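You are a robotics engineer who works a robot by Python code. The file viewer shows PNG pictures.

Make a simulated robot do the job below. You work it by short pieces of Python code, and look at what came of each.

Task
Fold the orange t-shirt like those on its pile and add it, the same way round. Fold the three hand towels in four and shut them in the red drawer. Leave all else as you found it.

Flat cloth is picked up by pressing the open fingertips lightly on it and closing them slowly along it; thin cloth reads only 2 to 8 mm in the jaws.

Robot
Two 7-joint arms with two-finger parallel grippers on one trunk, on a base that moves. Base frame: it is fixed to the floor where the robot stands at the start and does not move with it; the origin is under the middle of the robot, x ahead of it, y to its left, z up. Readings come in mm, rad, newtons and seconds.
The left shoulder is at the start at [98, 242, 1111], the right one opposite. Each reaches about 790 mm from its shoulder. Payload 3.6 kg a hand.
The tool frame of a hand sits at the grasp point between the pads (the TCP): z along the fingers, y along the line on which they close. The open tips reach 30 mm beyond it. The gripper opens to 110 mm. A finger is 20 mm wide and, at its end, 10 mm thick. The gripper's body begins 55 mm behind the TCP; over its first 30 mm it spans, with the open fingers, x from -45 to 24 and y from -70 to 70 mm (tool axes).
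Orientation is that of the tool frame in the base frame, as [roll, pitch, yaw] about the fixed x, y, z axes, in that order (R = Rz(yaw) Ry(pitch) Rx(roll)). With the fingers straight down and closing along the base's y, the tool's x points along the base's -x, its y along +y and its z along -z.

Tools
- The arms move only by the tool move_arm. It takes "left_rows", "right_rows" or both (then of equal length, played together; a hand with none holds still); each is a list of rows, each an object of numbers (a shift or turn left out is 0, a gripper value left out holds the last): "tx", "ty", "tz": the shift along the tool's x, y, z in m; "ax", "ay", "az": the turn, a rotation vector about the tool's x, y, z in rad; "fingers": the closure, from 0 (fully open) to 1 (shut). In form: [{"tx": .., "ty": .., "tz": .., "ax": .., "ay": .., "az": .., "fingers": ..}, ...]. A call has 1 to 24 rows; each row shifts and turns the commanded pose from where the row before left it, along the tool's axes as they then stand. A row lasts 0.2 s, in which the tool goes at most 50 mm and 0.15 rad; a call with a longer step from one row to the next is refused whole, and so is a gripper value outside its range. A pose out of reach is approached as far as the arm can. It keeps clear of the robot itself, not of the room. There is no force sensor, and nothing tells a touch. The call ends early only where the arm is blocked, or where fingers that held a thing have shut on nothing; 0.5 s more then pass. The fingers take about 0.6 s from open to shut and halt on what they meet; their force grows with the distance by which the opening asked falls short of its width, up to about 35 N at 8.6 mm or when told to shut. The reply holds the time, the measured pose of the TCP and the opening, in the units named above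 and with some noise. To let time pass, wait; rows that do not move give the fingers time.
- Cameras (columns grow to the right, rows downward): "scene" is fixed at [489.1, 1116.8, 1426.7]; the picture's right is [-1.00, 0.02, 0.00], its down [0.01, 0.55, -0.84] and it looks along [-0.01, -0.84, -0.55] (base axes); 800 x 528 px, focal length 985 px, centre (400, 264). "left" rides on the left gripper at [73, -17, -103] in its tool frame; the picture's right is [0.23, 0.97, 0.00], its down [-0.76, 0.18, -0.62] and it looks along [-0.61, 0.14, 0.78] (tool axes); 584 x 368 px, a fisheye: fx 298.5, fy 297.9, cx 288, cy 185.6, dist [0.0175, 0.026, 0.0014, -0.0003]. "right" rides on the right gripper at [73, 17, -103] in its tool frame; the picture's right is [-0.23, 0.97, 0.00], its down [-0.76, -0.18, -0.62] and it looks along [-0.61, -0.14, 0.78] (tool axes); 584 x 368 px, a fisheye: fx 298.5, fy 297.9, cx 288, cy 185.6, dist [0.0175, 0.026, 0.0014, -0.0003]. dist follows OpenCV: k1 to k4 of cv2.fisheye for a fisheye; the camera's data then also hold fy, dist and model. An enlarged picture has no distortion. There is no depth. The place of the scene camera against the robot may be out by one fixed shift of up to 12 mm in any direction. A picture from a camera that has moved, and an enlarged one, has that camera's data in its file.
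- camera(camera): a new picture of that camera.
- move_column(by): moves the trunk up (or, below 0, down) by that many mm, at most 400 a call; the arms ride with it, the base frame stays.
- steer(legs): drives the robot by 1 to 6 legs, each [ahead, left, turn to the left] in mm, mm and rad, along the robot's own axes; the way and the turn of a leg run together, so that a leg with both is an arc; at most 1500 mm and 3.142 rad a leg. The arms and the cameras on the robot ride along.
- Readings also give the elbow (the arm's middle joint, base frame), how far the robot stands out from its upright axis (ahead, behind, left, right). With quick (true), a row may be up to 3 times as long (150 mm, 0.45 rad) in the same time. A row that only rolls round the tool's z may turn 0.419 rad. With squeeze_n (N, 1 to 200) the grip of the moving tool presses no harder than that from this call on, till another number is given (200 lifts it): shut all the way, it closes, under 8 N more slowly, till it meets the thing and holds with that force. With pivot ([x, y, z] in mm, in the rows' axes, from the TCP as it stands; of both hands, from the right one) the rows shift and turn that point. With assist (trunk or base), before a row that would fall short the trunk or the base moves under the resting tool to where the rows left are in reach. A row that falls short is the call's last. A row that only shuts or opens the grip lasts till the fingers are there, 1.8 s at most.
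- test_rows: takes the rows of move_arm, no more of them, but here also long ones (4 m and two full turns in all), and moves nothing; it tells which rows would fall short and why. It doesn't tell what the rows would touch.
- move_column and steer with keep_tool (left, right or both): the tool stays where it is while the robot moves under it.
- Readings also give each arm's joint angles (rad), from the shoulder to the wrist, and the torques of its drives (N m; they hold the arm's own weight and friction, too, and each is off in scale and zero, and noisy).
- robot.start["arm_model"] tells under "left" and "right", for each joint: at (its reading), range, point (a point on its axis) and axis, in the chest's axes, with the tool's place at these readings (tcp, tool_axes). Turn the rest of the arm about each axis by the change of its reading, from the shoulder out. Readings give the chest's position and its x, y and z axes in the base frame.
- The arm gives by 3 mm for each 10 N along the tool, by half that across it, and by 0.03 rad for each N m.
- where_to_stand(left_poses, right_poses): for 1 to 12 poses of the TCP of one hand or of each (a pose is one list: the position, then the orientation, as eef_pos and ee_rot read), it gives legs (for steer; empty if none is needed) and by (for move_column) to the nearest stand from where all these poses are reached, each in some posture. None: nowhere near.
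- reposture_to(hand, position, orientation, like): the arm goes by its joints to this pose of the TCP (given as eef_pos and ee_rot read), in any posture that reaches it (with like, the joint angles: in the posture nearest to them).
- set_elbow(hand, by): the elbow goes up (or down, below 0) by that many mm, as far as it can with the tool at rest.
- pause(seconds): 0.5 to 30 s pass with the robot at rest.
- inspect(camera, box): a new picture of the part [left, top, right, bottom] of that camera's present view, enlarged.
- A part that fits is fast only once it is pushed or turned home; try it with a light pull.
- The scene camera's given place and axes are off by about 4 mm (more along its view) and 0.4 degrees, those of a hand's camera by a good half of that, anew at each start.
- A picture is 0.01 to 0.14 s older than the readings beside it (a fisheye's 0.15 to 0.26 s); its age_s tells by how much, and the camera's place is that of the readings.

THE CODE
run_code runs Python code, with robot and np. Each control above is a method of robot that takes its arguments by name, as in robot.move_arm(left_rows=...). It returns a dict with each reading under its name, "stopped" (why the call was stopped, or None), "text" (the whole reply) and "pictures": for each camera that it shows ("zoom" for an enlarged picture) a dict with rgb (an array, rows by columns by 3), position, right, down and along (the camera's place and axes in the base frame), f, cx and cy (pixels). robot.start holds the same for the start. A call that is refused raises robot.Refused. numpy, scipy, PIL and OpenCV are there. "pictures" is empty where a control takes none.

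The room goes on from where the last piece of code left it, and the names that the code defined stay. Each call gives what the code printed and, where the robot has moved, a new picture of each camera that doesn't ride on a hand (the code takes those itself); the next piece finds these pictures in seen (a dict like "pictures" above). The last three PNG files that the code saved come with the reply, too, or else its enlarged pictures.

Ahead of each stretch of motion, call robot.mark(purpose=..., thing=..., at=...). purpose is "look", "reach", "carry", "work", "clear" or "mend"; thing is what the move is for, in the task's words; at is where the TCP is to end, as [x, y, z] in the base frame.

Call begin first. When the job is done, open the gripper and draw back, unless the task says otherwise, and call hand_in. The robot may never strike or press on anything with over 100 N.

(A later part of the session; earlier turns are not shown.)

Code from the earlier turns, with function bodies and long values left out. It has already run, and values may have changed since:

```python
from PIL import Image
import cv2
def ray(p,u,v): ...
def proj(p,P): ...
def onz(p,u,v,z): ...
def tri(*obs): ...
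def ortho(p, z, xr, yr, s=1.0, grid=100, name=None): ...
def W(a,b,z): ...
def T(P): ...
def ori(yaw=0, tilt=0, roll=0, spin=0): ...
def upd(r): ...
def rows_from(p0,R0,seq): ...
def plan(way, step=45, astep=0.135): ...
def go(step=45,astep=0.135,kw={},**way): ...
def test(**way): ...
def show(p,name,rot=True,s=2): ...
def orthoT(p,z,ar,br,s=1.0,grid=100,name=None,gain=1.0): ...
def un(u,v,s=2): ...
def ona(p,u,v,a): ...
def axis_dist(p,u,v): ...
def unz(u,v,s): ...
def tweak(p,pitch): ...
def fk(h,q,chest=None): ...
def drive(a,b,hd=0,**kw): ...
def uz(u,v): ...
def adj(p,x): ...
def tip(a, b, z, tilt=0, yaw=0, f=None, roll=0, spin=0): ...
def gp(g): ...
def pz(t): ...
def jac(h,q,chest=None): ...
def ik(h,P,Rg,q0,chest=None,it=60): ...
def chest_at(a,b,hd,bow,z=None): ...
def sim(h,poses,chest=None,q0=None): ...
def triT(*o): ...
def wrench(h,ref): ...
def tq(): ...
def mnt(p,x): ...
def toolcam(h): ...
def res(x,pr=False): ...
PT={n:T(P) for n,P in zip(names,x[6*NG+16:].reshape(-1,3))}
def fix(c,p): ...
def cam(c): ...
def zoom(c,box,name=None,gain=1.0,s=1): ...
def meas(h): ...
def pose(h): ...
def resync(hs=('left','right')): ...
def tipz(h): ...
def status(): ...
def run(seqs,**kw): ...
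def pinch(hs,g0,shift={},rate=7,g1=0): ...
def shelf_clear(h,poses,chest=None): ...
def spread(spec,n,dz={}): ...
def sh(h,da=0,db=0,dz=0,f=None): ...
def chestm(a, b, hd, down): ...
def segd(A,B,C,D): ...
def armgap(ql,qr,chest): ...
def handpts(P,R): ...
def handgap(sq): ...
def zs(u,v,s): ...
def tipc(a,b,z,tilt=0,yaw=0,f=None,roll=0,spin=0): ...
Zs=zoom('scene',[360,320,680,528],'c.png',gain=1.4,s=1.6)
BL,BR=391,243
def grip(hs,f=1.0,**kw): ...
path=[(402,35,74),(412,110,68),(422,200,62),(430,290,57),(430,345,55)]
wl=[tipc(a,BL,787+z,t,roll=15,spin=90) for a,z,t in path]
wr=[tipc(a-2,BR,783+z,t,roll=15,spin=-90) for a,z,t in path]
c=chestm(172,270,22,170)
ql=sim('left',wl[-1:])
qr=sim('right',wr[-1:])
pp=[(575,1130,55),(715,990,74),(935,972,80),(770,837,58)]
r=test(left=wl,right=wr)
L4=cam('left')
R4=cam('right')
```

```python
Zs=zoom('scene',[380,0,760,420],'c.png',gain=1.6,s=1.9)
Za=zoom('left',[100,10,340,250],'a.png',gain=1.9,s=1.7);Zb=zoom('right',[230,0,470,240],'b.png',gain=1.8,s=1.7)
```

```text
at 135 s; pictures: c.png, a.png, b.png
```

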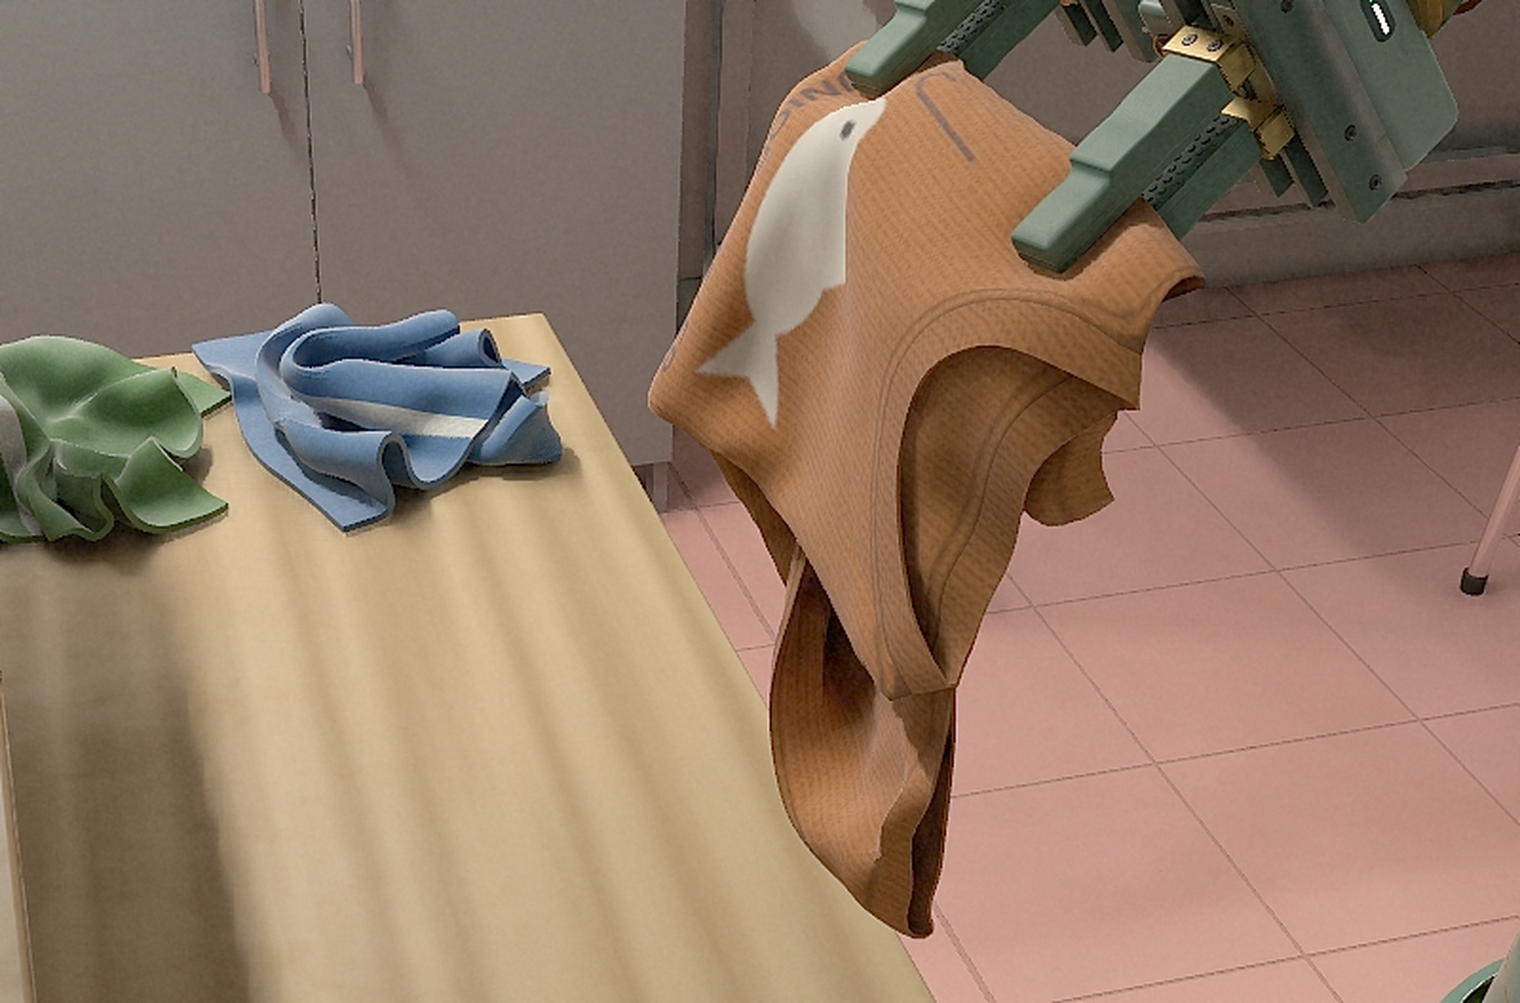

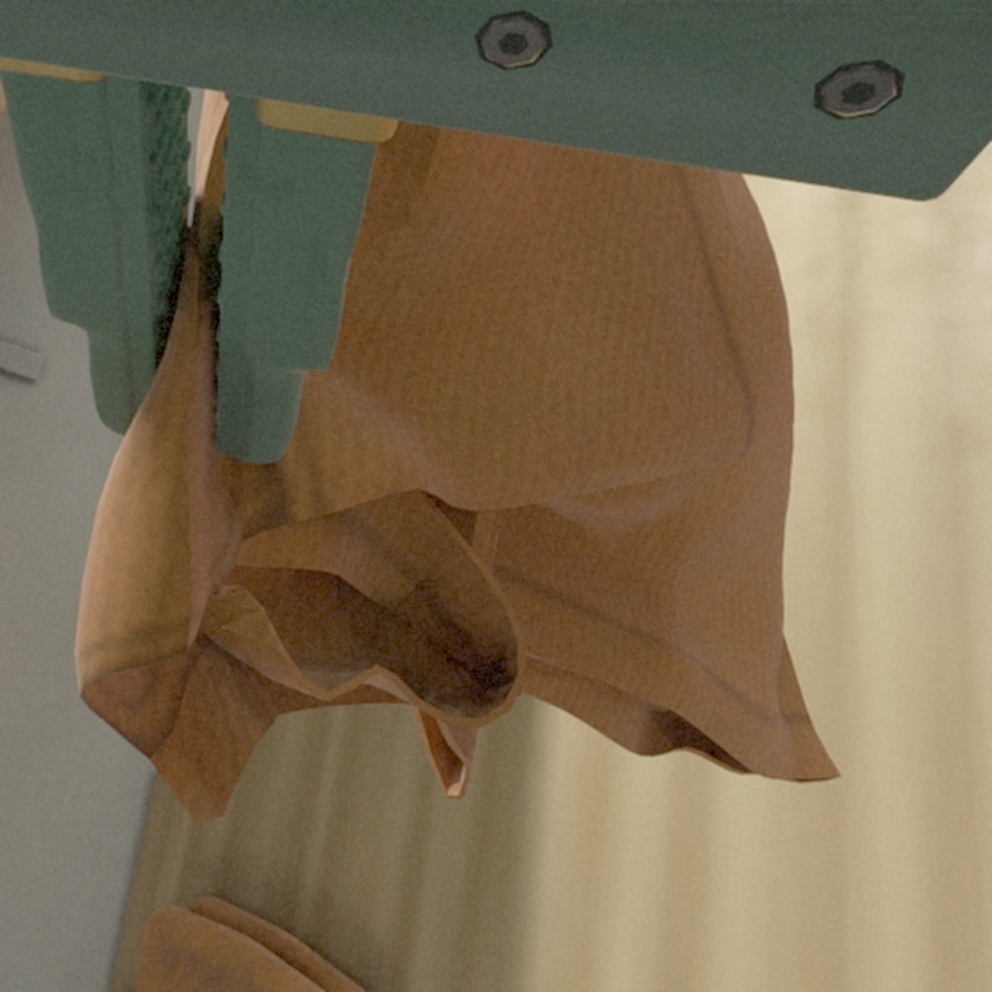

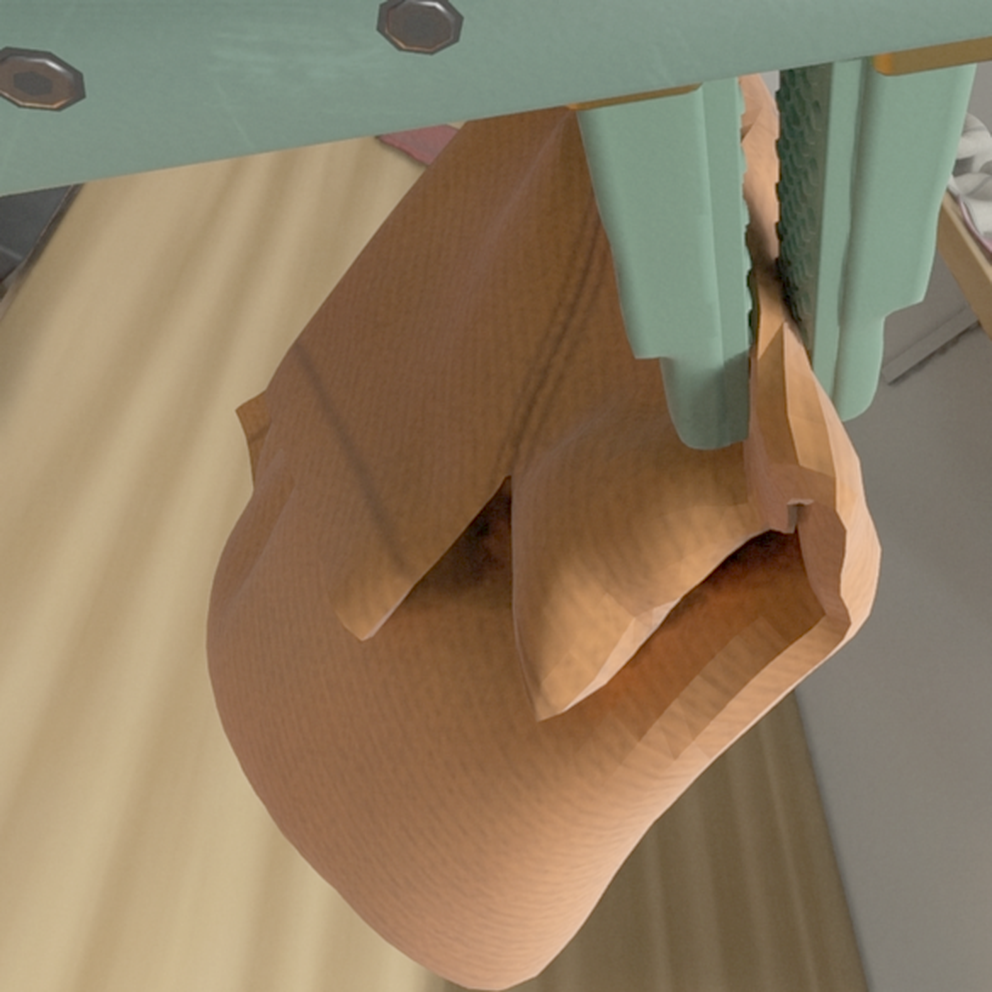

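```python
print('tail',triT((Zs,*zs(930,935,1.9)),(Za,*unz(838,775,1.7))))
print('collar tip B',triT((Zs,*zs(955,686,1.9)),(Za,*unz(458,797,1.7))))
print('shoulder B',triT((Zs,*zs(890,697,1.9)),(Za,*unz(458,797,1.7))))
print('collar tip A',triT((Zs,*zs(1138,408,1.9)),(Za,*unz(205,820,1.7))))
print('fold corner',triT((Zs,*zs(652,405,1.9)),(Zb,*unz(520,985,1.7))))
print('tail R',triT((Zs,*zs(930,935,1.9)),(Zb,*unz(238,410,1.7))))
```

```text
tail (array([460.5, 419.9, 905.5]), [1.0, 1.0])
collar tip B (array([ 473.7,  444.1, 1026.2]), [1.3, 1.3])
shoulder B (array([ 488.1,  441.3, 1017.8]), [4.5, 4.5])
collar tip A (array([ 430.7,  450. , 1117. ]), [1.4, 1.4])
fold corner (array([ 497.,  215., 1003.]), [2.1, 2.1])
tail R (array([456.6, 418.8, 902.6]), [2.0, 2.0])
at 135 s; pictures: none, as the robot has not moved
```

```python
r=upd(robot.move_column(by=-100));resync()
r=drive(160,268,21);resync();status()
def pair(a,b,z,t,yaw=0,f=None,half=74,roll=15):
    # both clamps, centre between them at (a,b)
    c,s=np.cos(np.radians(yaw)),np.sin(np.radians(yaw))
    return tipc(a+1-half*s,b+half*c,z+2,t,yaw=yaw,roll=roll,spin=90,f=f),tipc(a-1+half*s,b-half*c,z-2,t,yaw=yaw,roll=roll,spin=-90,f=f)
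def pairs(*L):
    P=[pair(*x) for x in L];return dict(left=[p[0] for p in P],right=[p[1] for p in P])
wy=pairs((625,580,1028,57,10),(640,660,1025,59,2),(720,663,990,64,2),(780,664,962,68,2),(865,666,958,68,2))
r=test(**wy)
sq=plan(wy,step=28);print(shelf_clear('left',sq['left']),shelf_clear('right',sq['right']))
if 'every row' in r['text']:
    go(left=wy['left'][:2],right=wy['right'][:2],step=30,astep=0.08);status()
L4=cam('left');R4=cam('right');show(L4,'a.png');show(R4,'b.png')
```

```text
left tip [ 590.1  559.4 1029.9] lag [0. 0. 0.] z [ 0.64  0.53 -0.55] gap 7.0 elb [ 349.  675. 1295.] wr [ 449.  442. 1153.] q [ 2.66  0.3  -2.01  2.3   1.87 -1.87  1.09]
right tip [ 642.6  421.7 1025.8] lag [0. 0. 0.] z [ 0.64  0.53 -0.56] gap 6.8 elb [ 655.   60. 1152.] wr [ 501.  305. 1150.] q [ 2.09  0.53 -1.52  2.38  1.46 -1.84  0.77]
base [154. 264.] 0.374 chest [ 245.  301. 1082.] bow 14.9 trunk [-196.0, 567.0] t 141.1 stopped None
every row is in reach
(87, 0) (89, 0)
left tip [ 637.8  733.4 1026. ] lag [-0.6 -0.6  0.4] z [ 0.82  0.29 -0.5 ] gap 7.0 elb [ 219.  832. 1156.] wr [ 458.  669. 1137.] q [ 2.37  1.08 -1.98  2.22  1.14 -1.25 -0.01]
right tip [ 641.7  585.1 1022.3] lag [ 0.2 -1.   0.7] z [ 0.82  0.29 -0.5 ] gap 6.8 elb [ 587.  264. 1174.] wr [ 462.  521. 1134.] q [ 2.17 -0.17 -1.68  1.62  1.57 -2.05  1.09]
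base [154. 264.] 0.374 chest [ 245.  300. 1083.] bow 14.9 trunk [-196.0, 567.0] t 143.3 stopped None
at 143 s; pictures: scene, a.png, b.png
```

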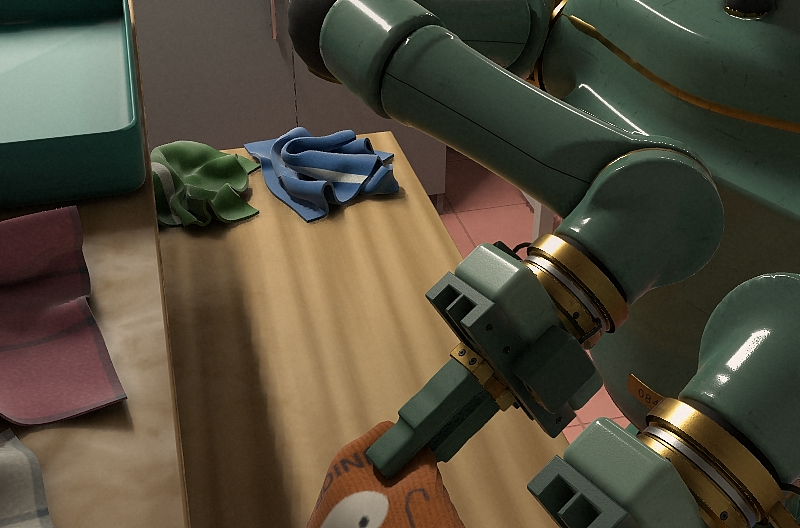

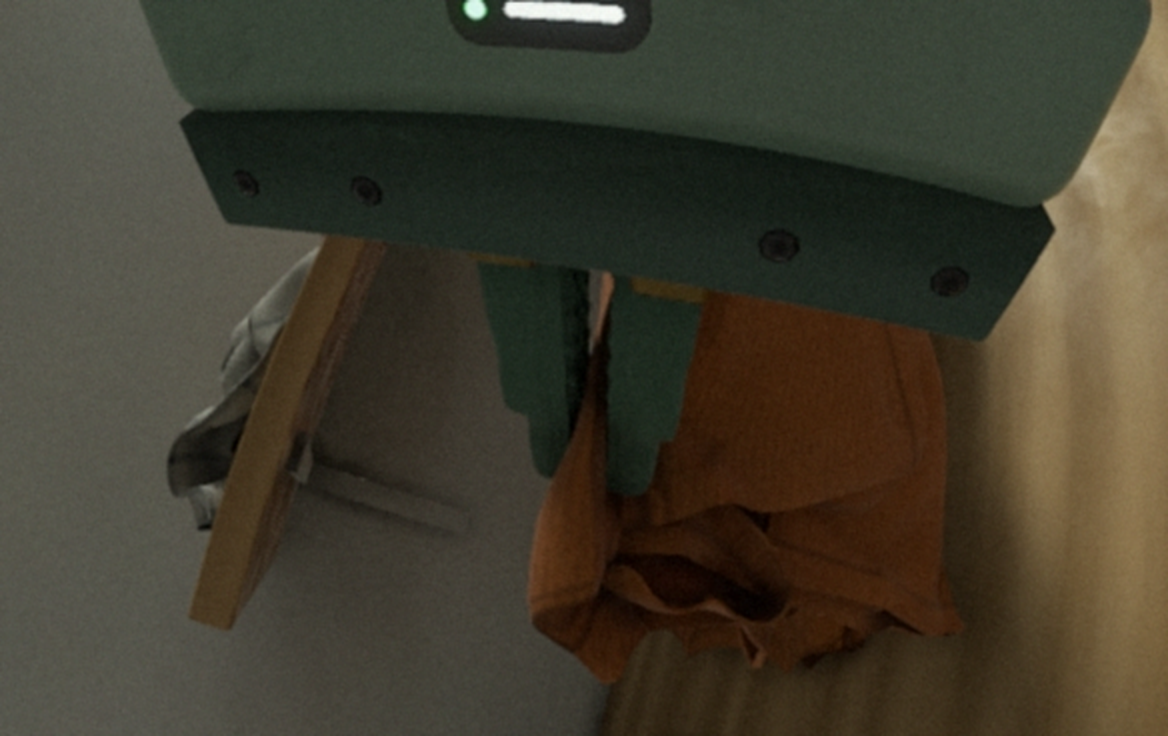

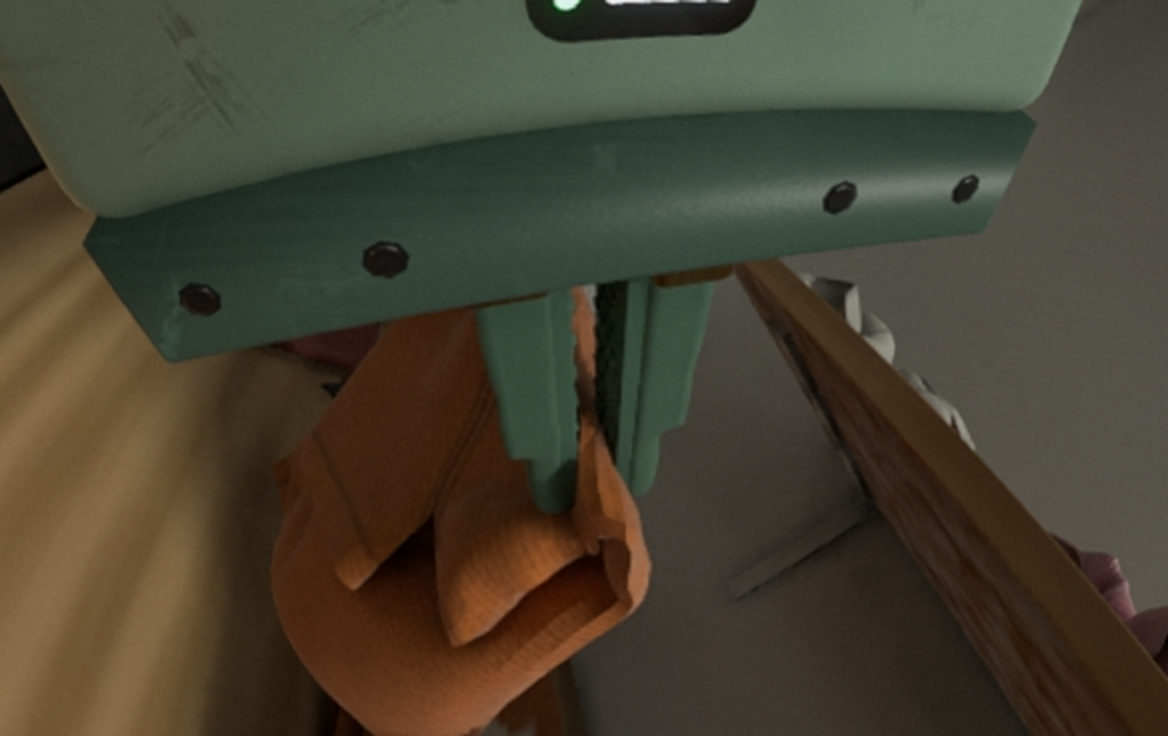

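```python
def overlay(p,pts,name,gain=1.7,s=1.7,rot=True):
    im=(255*(p['rgb']/255.)**(1/gain)).astype(np.uint8);im=cv2.resize(im,None,fx=s,fy=s,interpolation=cv2.INTER_CUBIC)
    if rot: im=np.ascontiguousarray(im[::-1,::-1])
    H,Wd=im.shape[:2]
    for n,P in pts.items():
        u,v=proj(p,W(*P));u=(u+.5)*s-.5;v=(v+.5)*s-.5
        if rot: u,v=Wd-1-u,H-1-v
        if 0<=u<Wd and 0<=v<H:
            cv2.drawMarker(im,(int(u),int(v)),(0,255,255),0,12,1);cv2.putText(im,n,(int(u)+5,int(v)-5),0,0.45,(0,255,255),1)
    Image.fromarray(im).save(name)
PILE={k:PT[k] for k in ['topNL','botNL','pcolN','topNR','botNR','topFL','topFR','eye','tail']}
Za=zoom('left',[90,0,290,130]);overlay(Za,PILE,'a.png')
Zb=zoom('right',[280,0,460,100]);overlay(Zb,PILE,'b.png')
print('shelf L',[ona(L4,*un(*uv),750) for uv in [(232,630),(189,618),(365,245)]],'R',[ona(R4,*un(*uv),750) for uv in [(1168,690),(1168,620),(800,305)]])
```

```text
shelf L [array([ 750.,  826., 1109.]), array([ 750.,  827., 1127.]), array([ 750.,  655., 1111.])] R [array([ 750.,  485., 1125.]), array([ 750.,  501., 1138.]), array([ 750.,  718., 1115.])]
at 144 s; pictures: a.png, b.png
```

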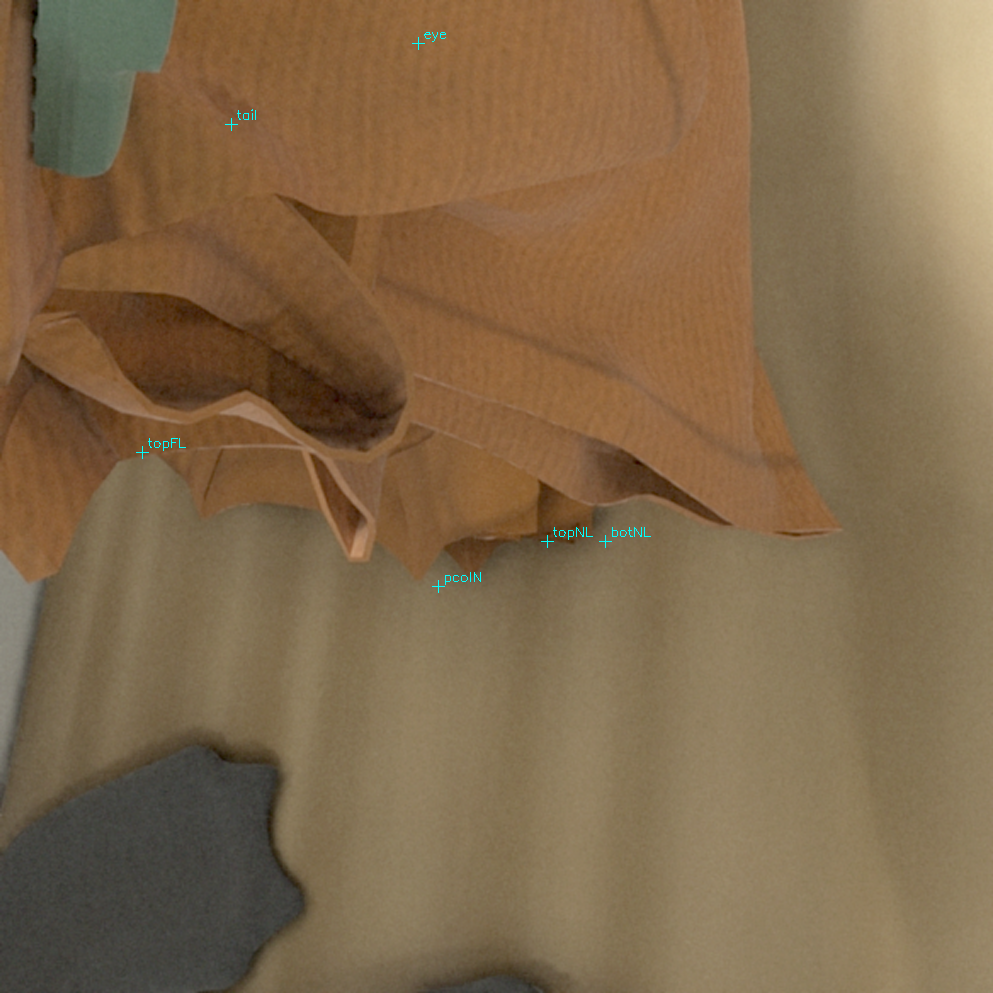

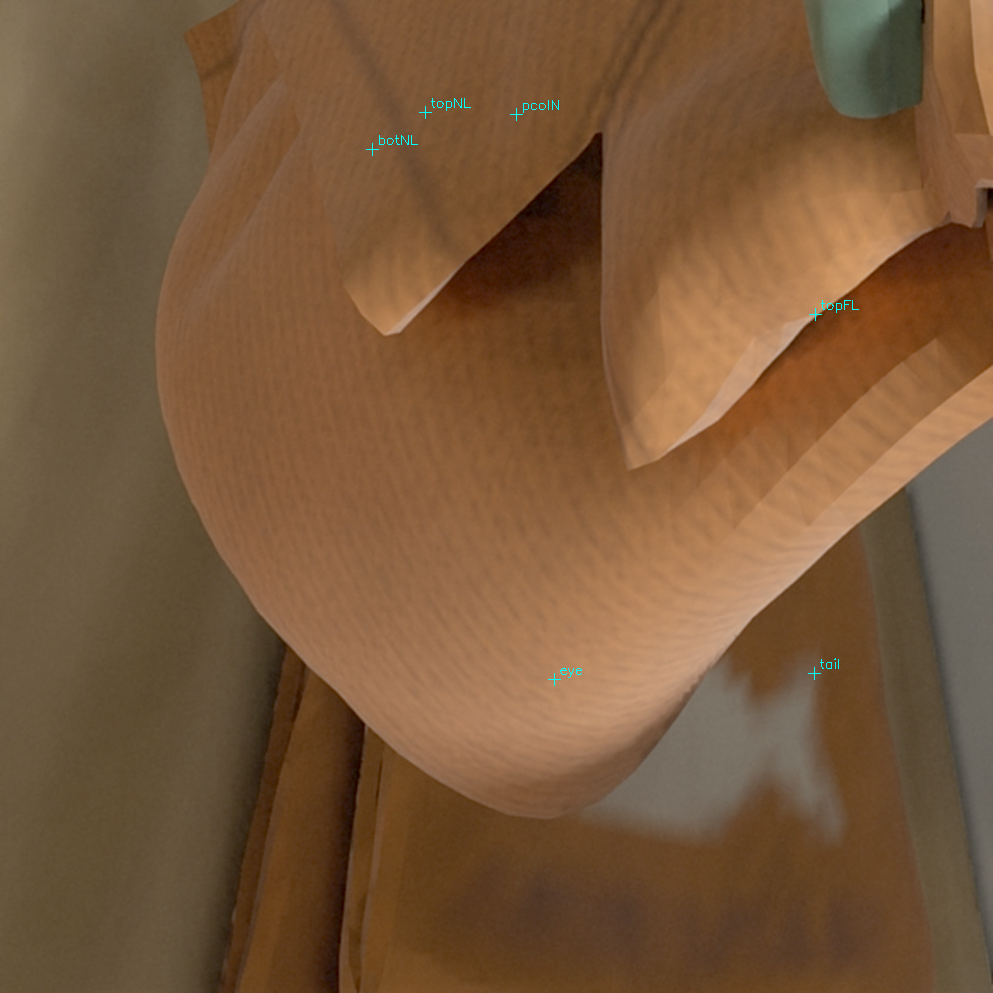

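```python
go(left=wy['left'][2:],right=wy['right'][2:],step=24,astep=0.08);status()
L4=cam('left');R4=cam('right')
Za=zoom('left',[80,0,330,250]);overlay(Za,PILE,'a.png',gain=2)
Zb=zoom('right',[230,0,480,250]);overlay(Zb,PILE,'b.png',gain=2)
```

```text
left tip [863.8 740.  959.5] lag [0.4 0.1 0.4] z [ 0.89  0.29 -0.36] gap 7.0 elb [ 397.  750. 1110.] wr [ 668.  676. 1041.] q [ 1.98  0.48 -1.96  1.28  0.69 -0.76  0.05]
right tip [866.2 591.7 954.7] lag [-0.3 -0.3 -0.2] z [ 0.88  0.29 -0.37] gap 6.8 elb [ 615.  250. 1097.] wr [ 672.  528. 1037.] q [ 1.93 -0.1  -1.9   1.04  0.92 -1.3   0.55]
base [154. 264.] 0.374 chest [ 246.  301. 1082.] bow 14.9 trunk [-196.0, 567.0] t 147.7 stopped None
at 149 s; pictures: scene, a.png, b.png
```

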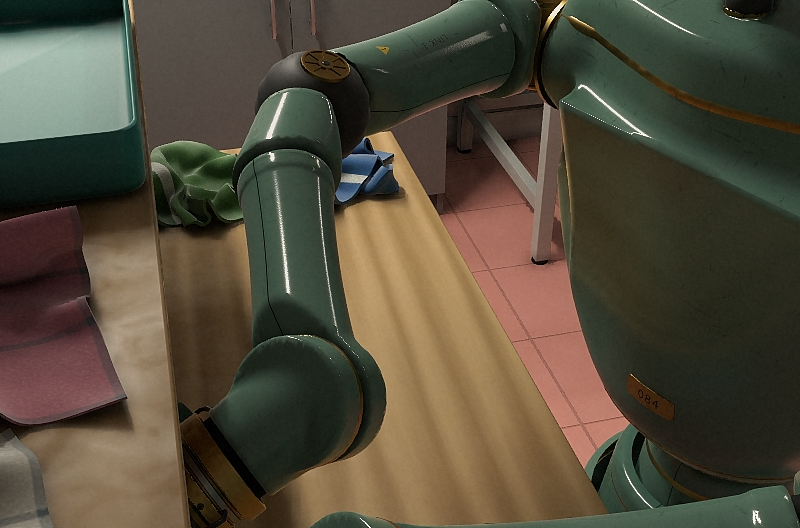

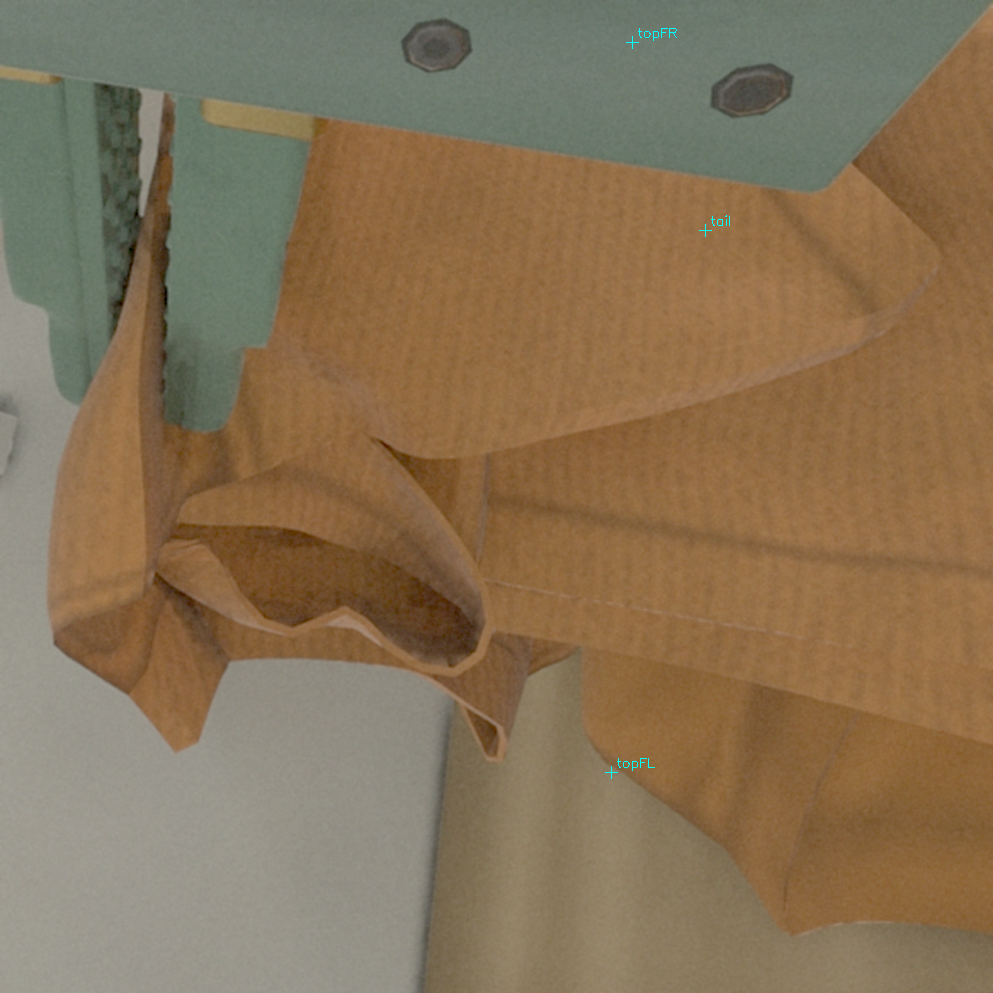

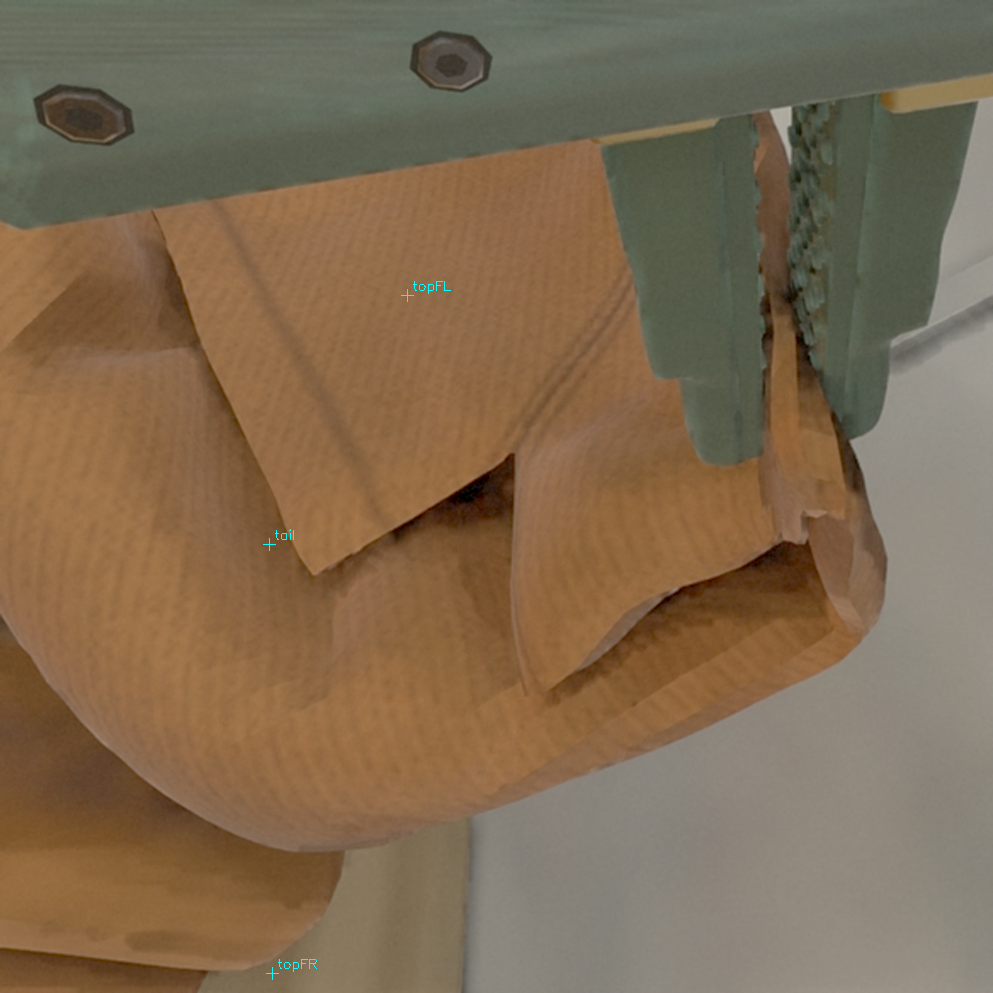

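```python
def onb(p,u,v,b):
    o,d=ray(p,u,v);o=T(o);d=T(d);return (o+d*(b-o[1])/d[1]).round(0)
print('cam L',T(L4['position']).round(0),'cam R',T(R4['position']).round(0))
print('collar B',[onb(Za,*unz(495,757,1.7),b) for b in (790,795,800)])
print('fold corner',[onb(Zb,*unz(320,850,1.7),b) for b in (560,565,570)])
overlay(L4,PILE,'a.png',gain=2,s=2);overlay(R4,PILE,'b.png',gain=2,s=2)
Zc=zoom('left',[0,0,200,200]);overlay(Zc,PILE,'c.png',gain=2)
```

```text
cam L [ 718.  774. 1002.] cam R [763. 487. 984.]
collar B [array([889., 790., 868.]), array([941., 795., 827.]), array([994., 800., 786.])]
fold corner [array([874., 560., 868.]), array([881., 565., 860.]), array([889., 570., 852.])]
at 149 s; pictures: a.png, b.png, c.png
```

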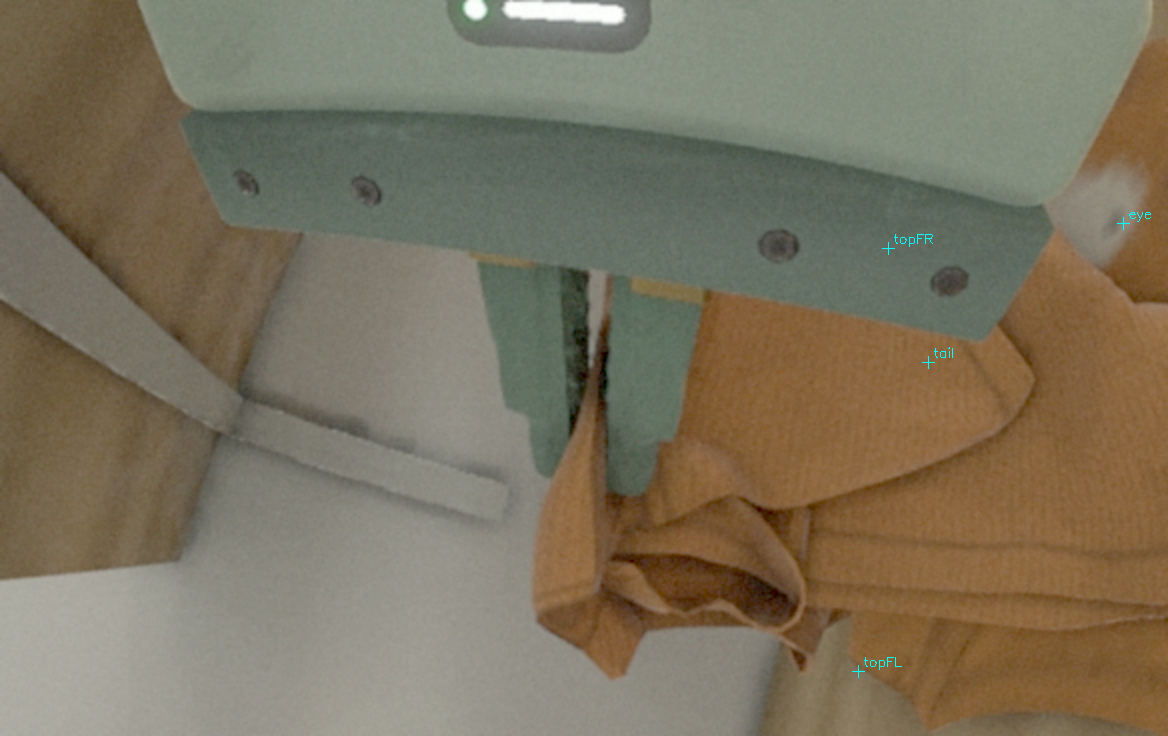

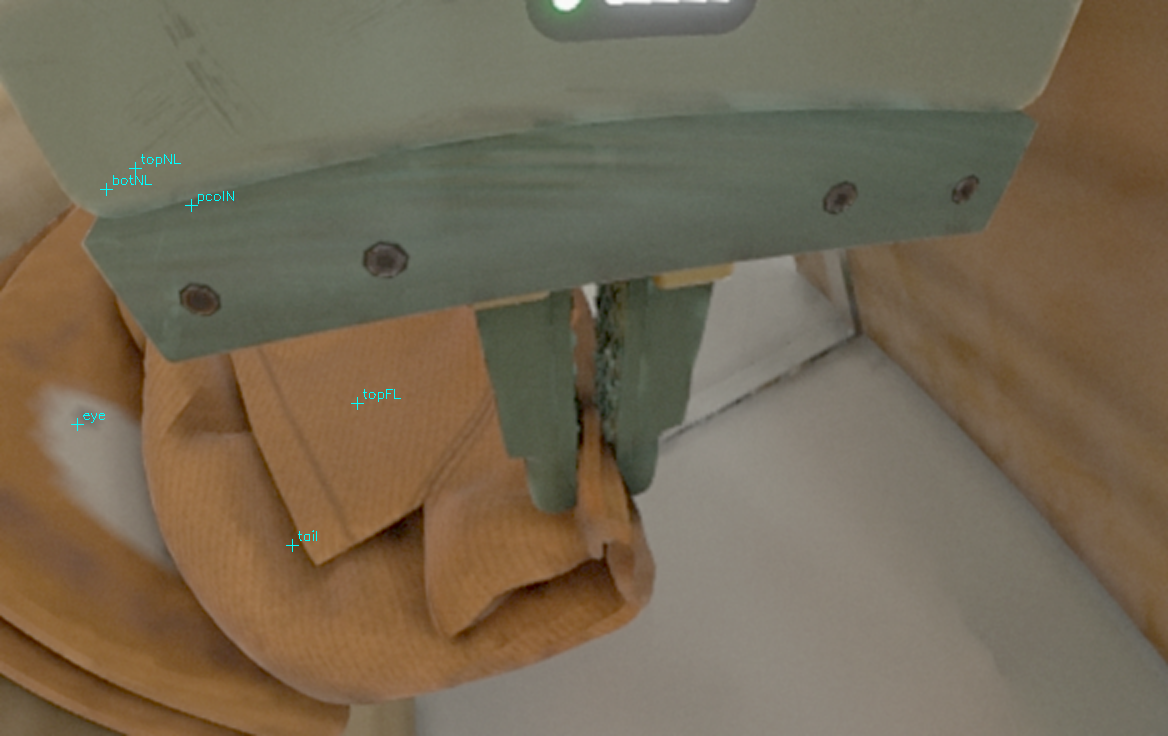

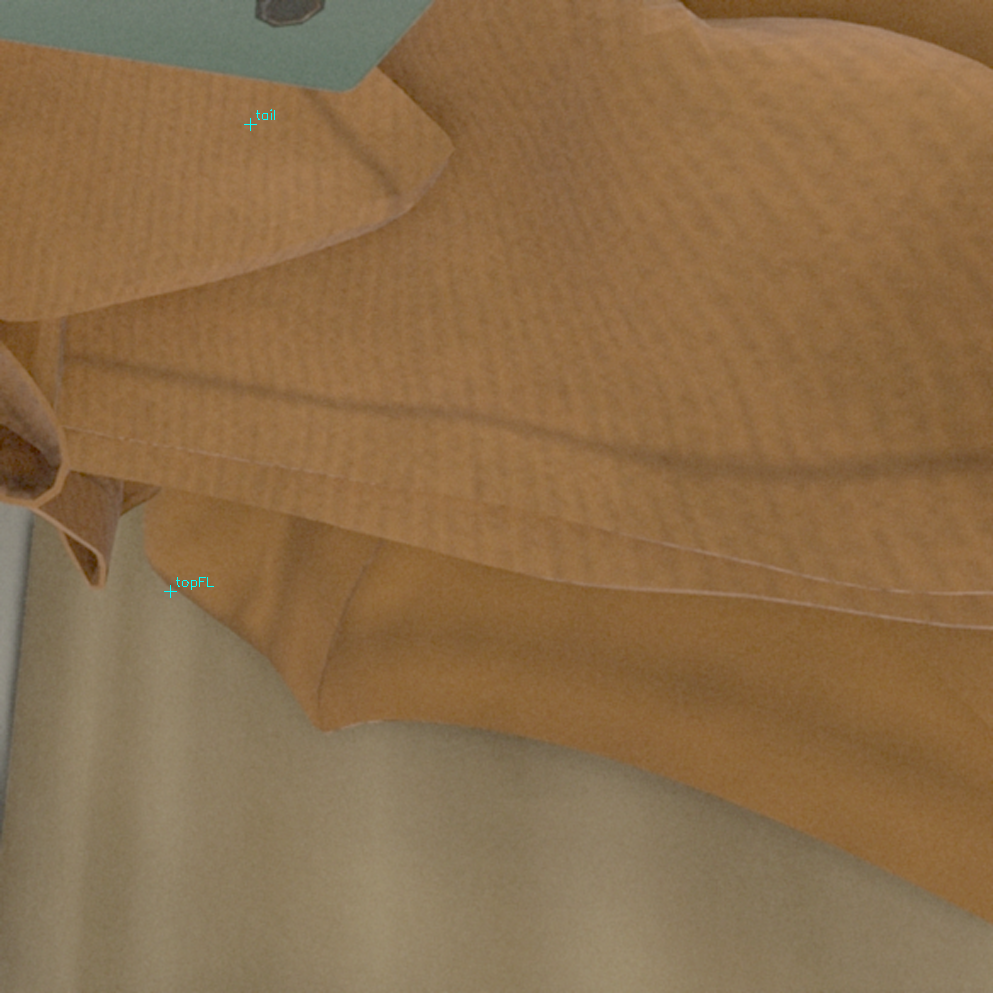

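```python
wy=pairs((884,666,950,68,2),(880,666,940,68,2),(838,665,925,67,2),(802,664,894,64,2),(779,663,864,61,2),(768,663,842,59,2))
r=test(**wy)
if 'every row' in r['text']:
    go(**wy,step=[20,12,20,20,18,14],astep=0.08);status()
L4=cam('left');R4=cam('right');overlay(L4,PILE,'a.png',gain=1.8,s=2);overlay(R4,PILE,'b.png',gain=1.8,s=2)
```

```text
every row is in reach
left tip [766.6 737.4 843.1] lag [0.2 0.4 0.5] z [ 0.82  0.29 -0.5 ] gap 7.0 elb [ 349.  792. 1071.] wr [587. 673. 955.] q [ 1.85  0.69 -2.    1.64  0.58 -0.95  0.19]
right tip [769.9 589.  838.7] lag [ 0.3  0.1 -0. ] z [ 0.82  0.29 -0.5 ] gap 6.8 elb [ 612.  254. 1047.] wr [589. 526. 949.] q [ 1.77 -0.12 -1.93  1.26  0.94 -1.52  0.84]
base [154. 264.] 0.374 chest [ 245.  301. 1082.] bow 14.9 trunk [-196.0, 567.0] t 152.1 stopped None
at 152 s; pictures: scene, a.png, b.png
```

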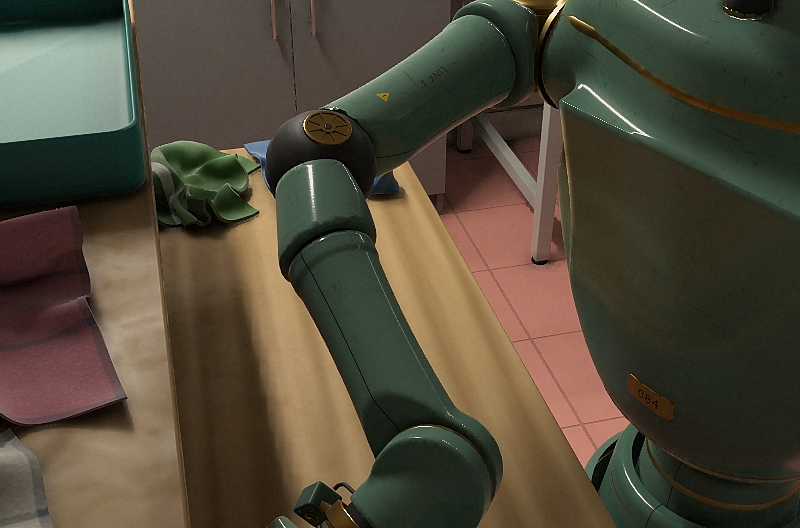

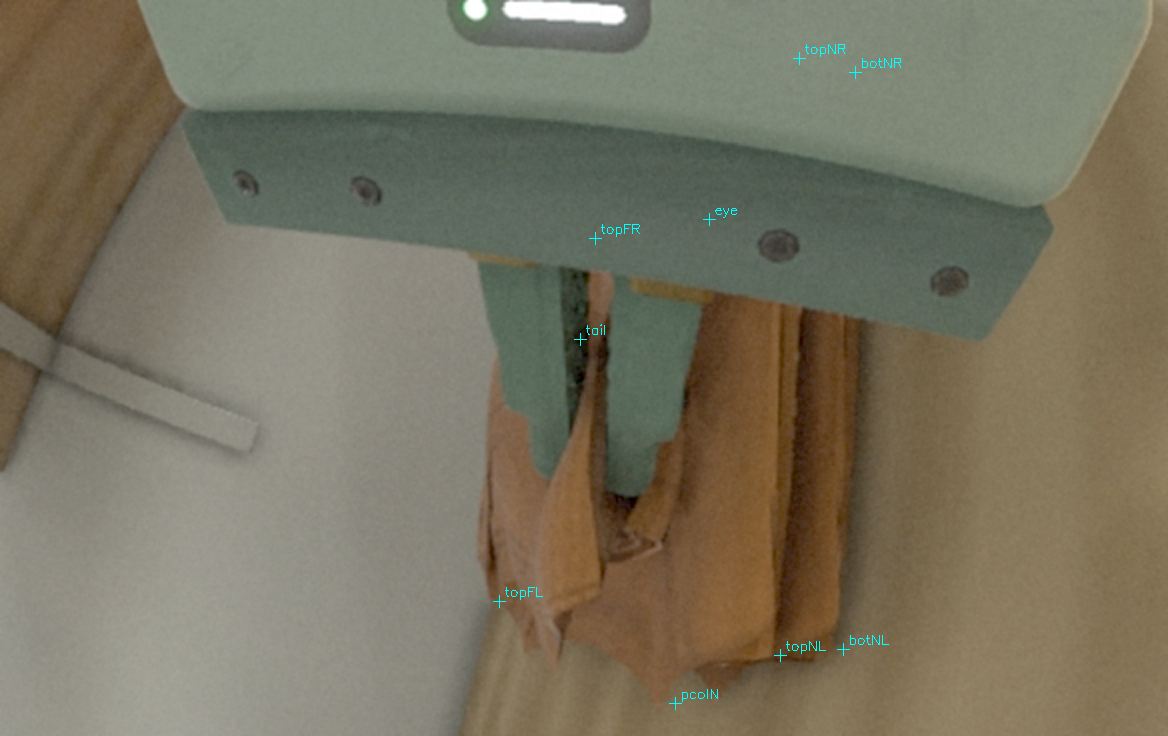

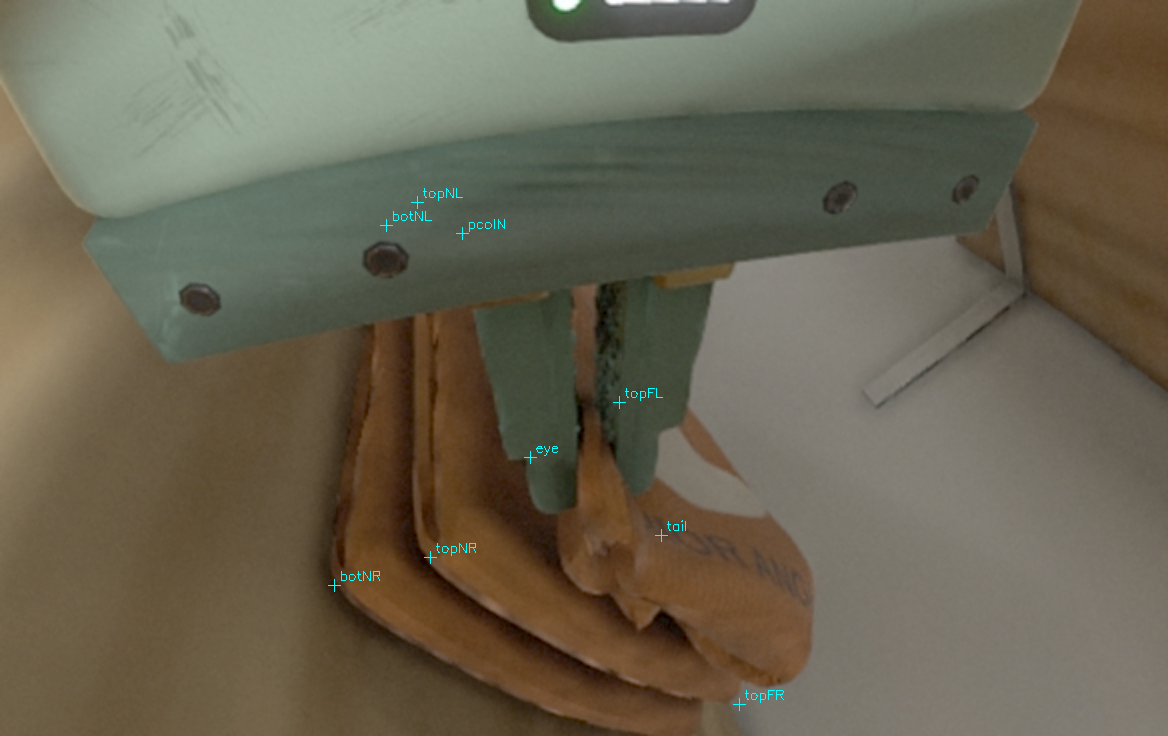

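```python
Za=zoom('left',[170,0,370,200]);overlay(Za,PILE,'a.png',gain=1.9)
Zb=zoom('right',[160,0,360,200]);overlay(Zb,PILE,'b.png',gain=1.8)
for uv in [(812,600),(780,682),(765,515),(650,610),(560,545)]: print([onb(R4,*un(*uv),b) for b in (565,580)])
```

```text
[array([846., 565., 866.]), array([878., 580., 863.])]
[array([898., 565., 835.]), array([940., 580., 826.])]
[array([791., 565., 871.]), array([814., 580., 869.])]
[array([802., 565., 832.]), array([827., 580., 822.])]
[array([762., 565., 832.]), array([778., 580., 823.])]
at 152 s; pictures: a.png, b.png
```

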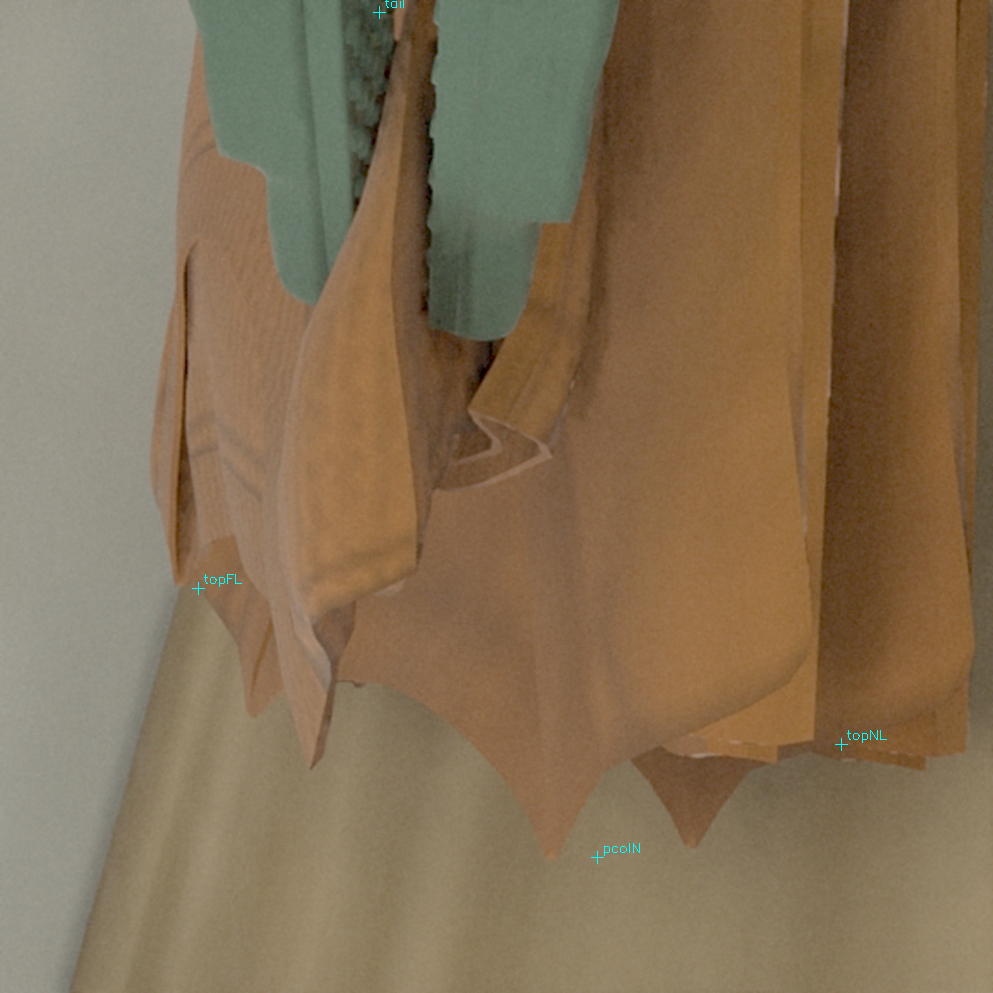

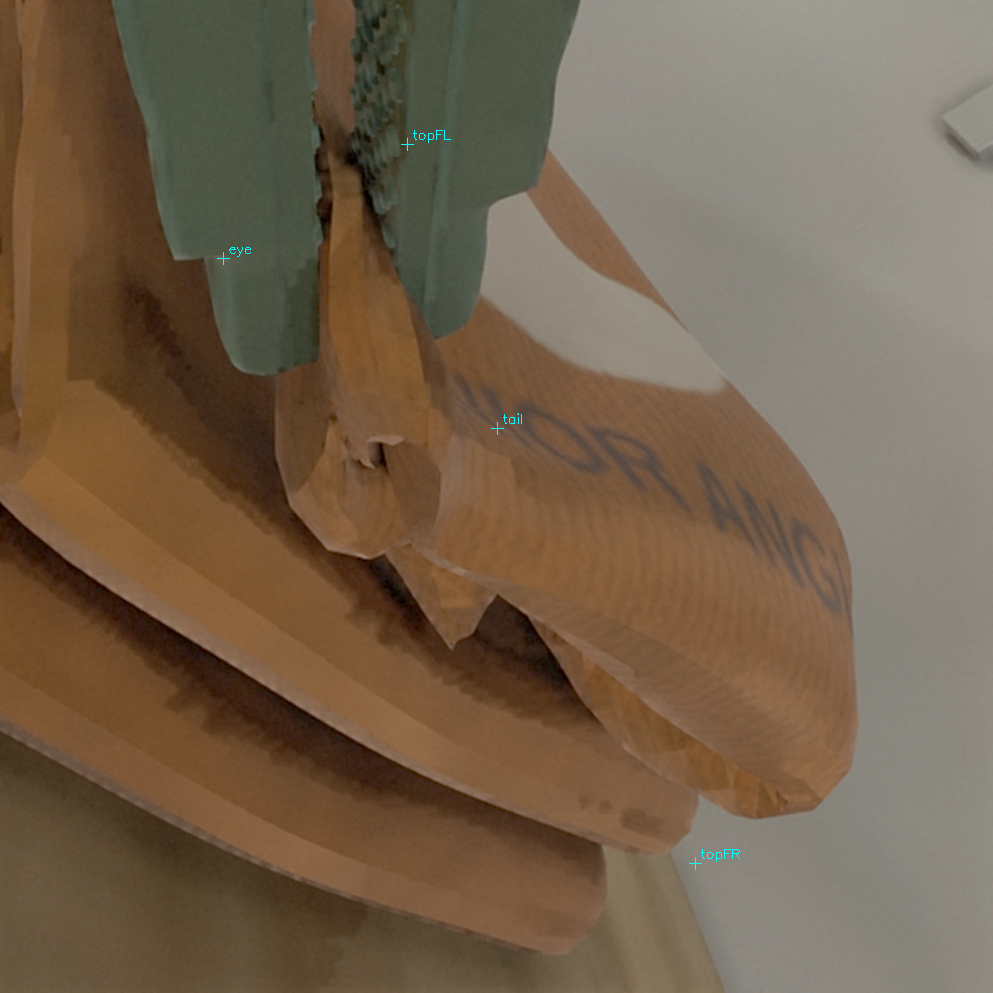

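```python
status()
pl=cam('left'); pr=cam('right')
show(pl,'l.png'); show(pr,'r.png')
```

```text
left tip [766.6 737.4 843.1] lag [0.2 0.4 0.5] z [ 0.82  0.29 -0.5 ] gap 7.0 elb [ 349.  792. 1071.] wr [587. 673. 955.] q [ 1.85  0.69 -2.    1.64  0.58 -0.95  0.19]
right tip [769.9 589.  838.7] lag [ 0.3  0.1 -0. ] z [ 0.82  0.29 -0.5 ] gap 6.8 elb [ 612.  254. 1047.] wr [589. 526. 949.] q [ 1.77 -0.12 -1.93  1.26  0.94 -1.52  0.84]
base [154. 264.] 0.374 chest [ 245.  301. 1082.] bow 14.9 trunk [-196.0, 567.0] t 152.1 stopped None
at 152 s; pictures: l.png, r.png
```

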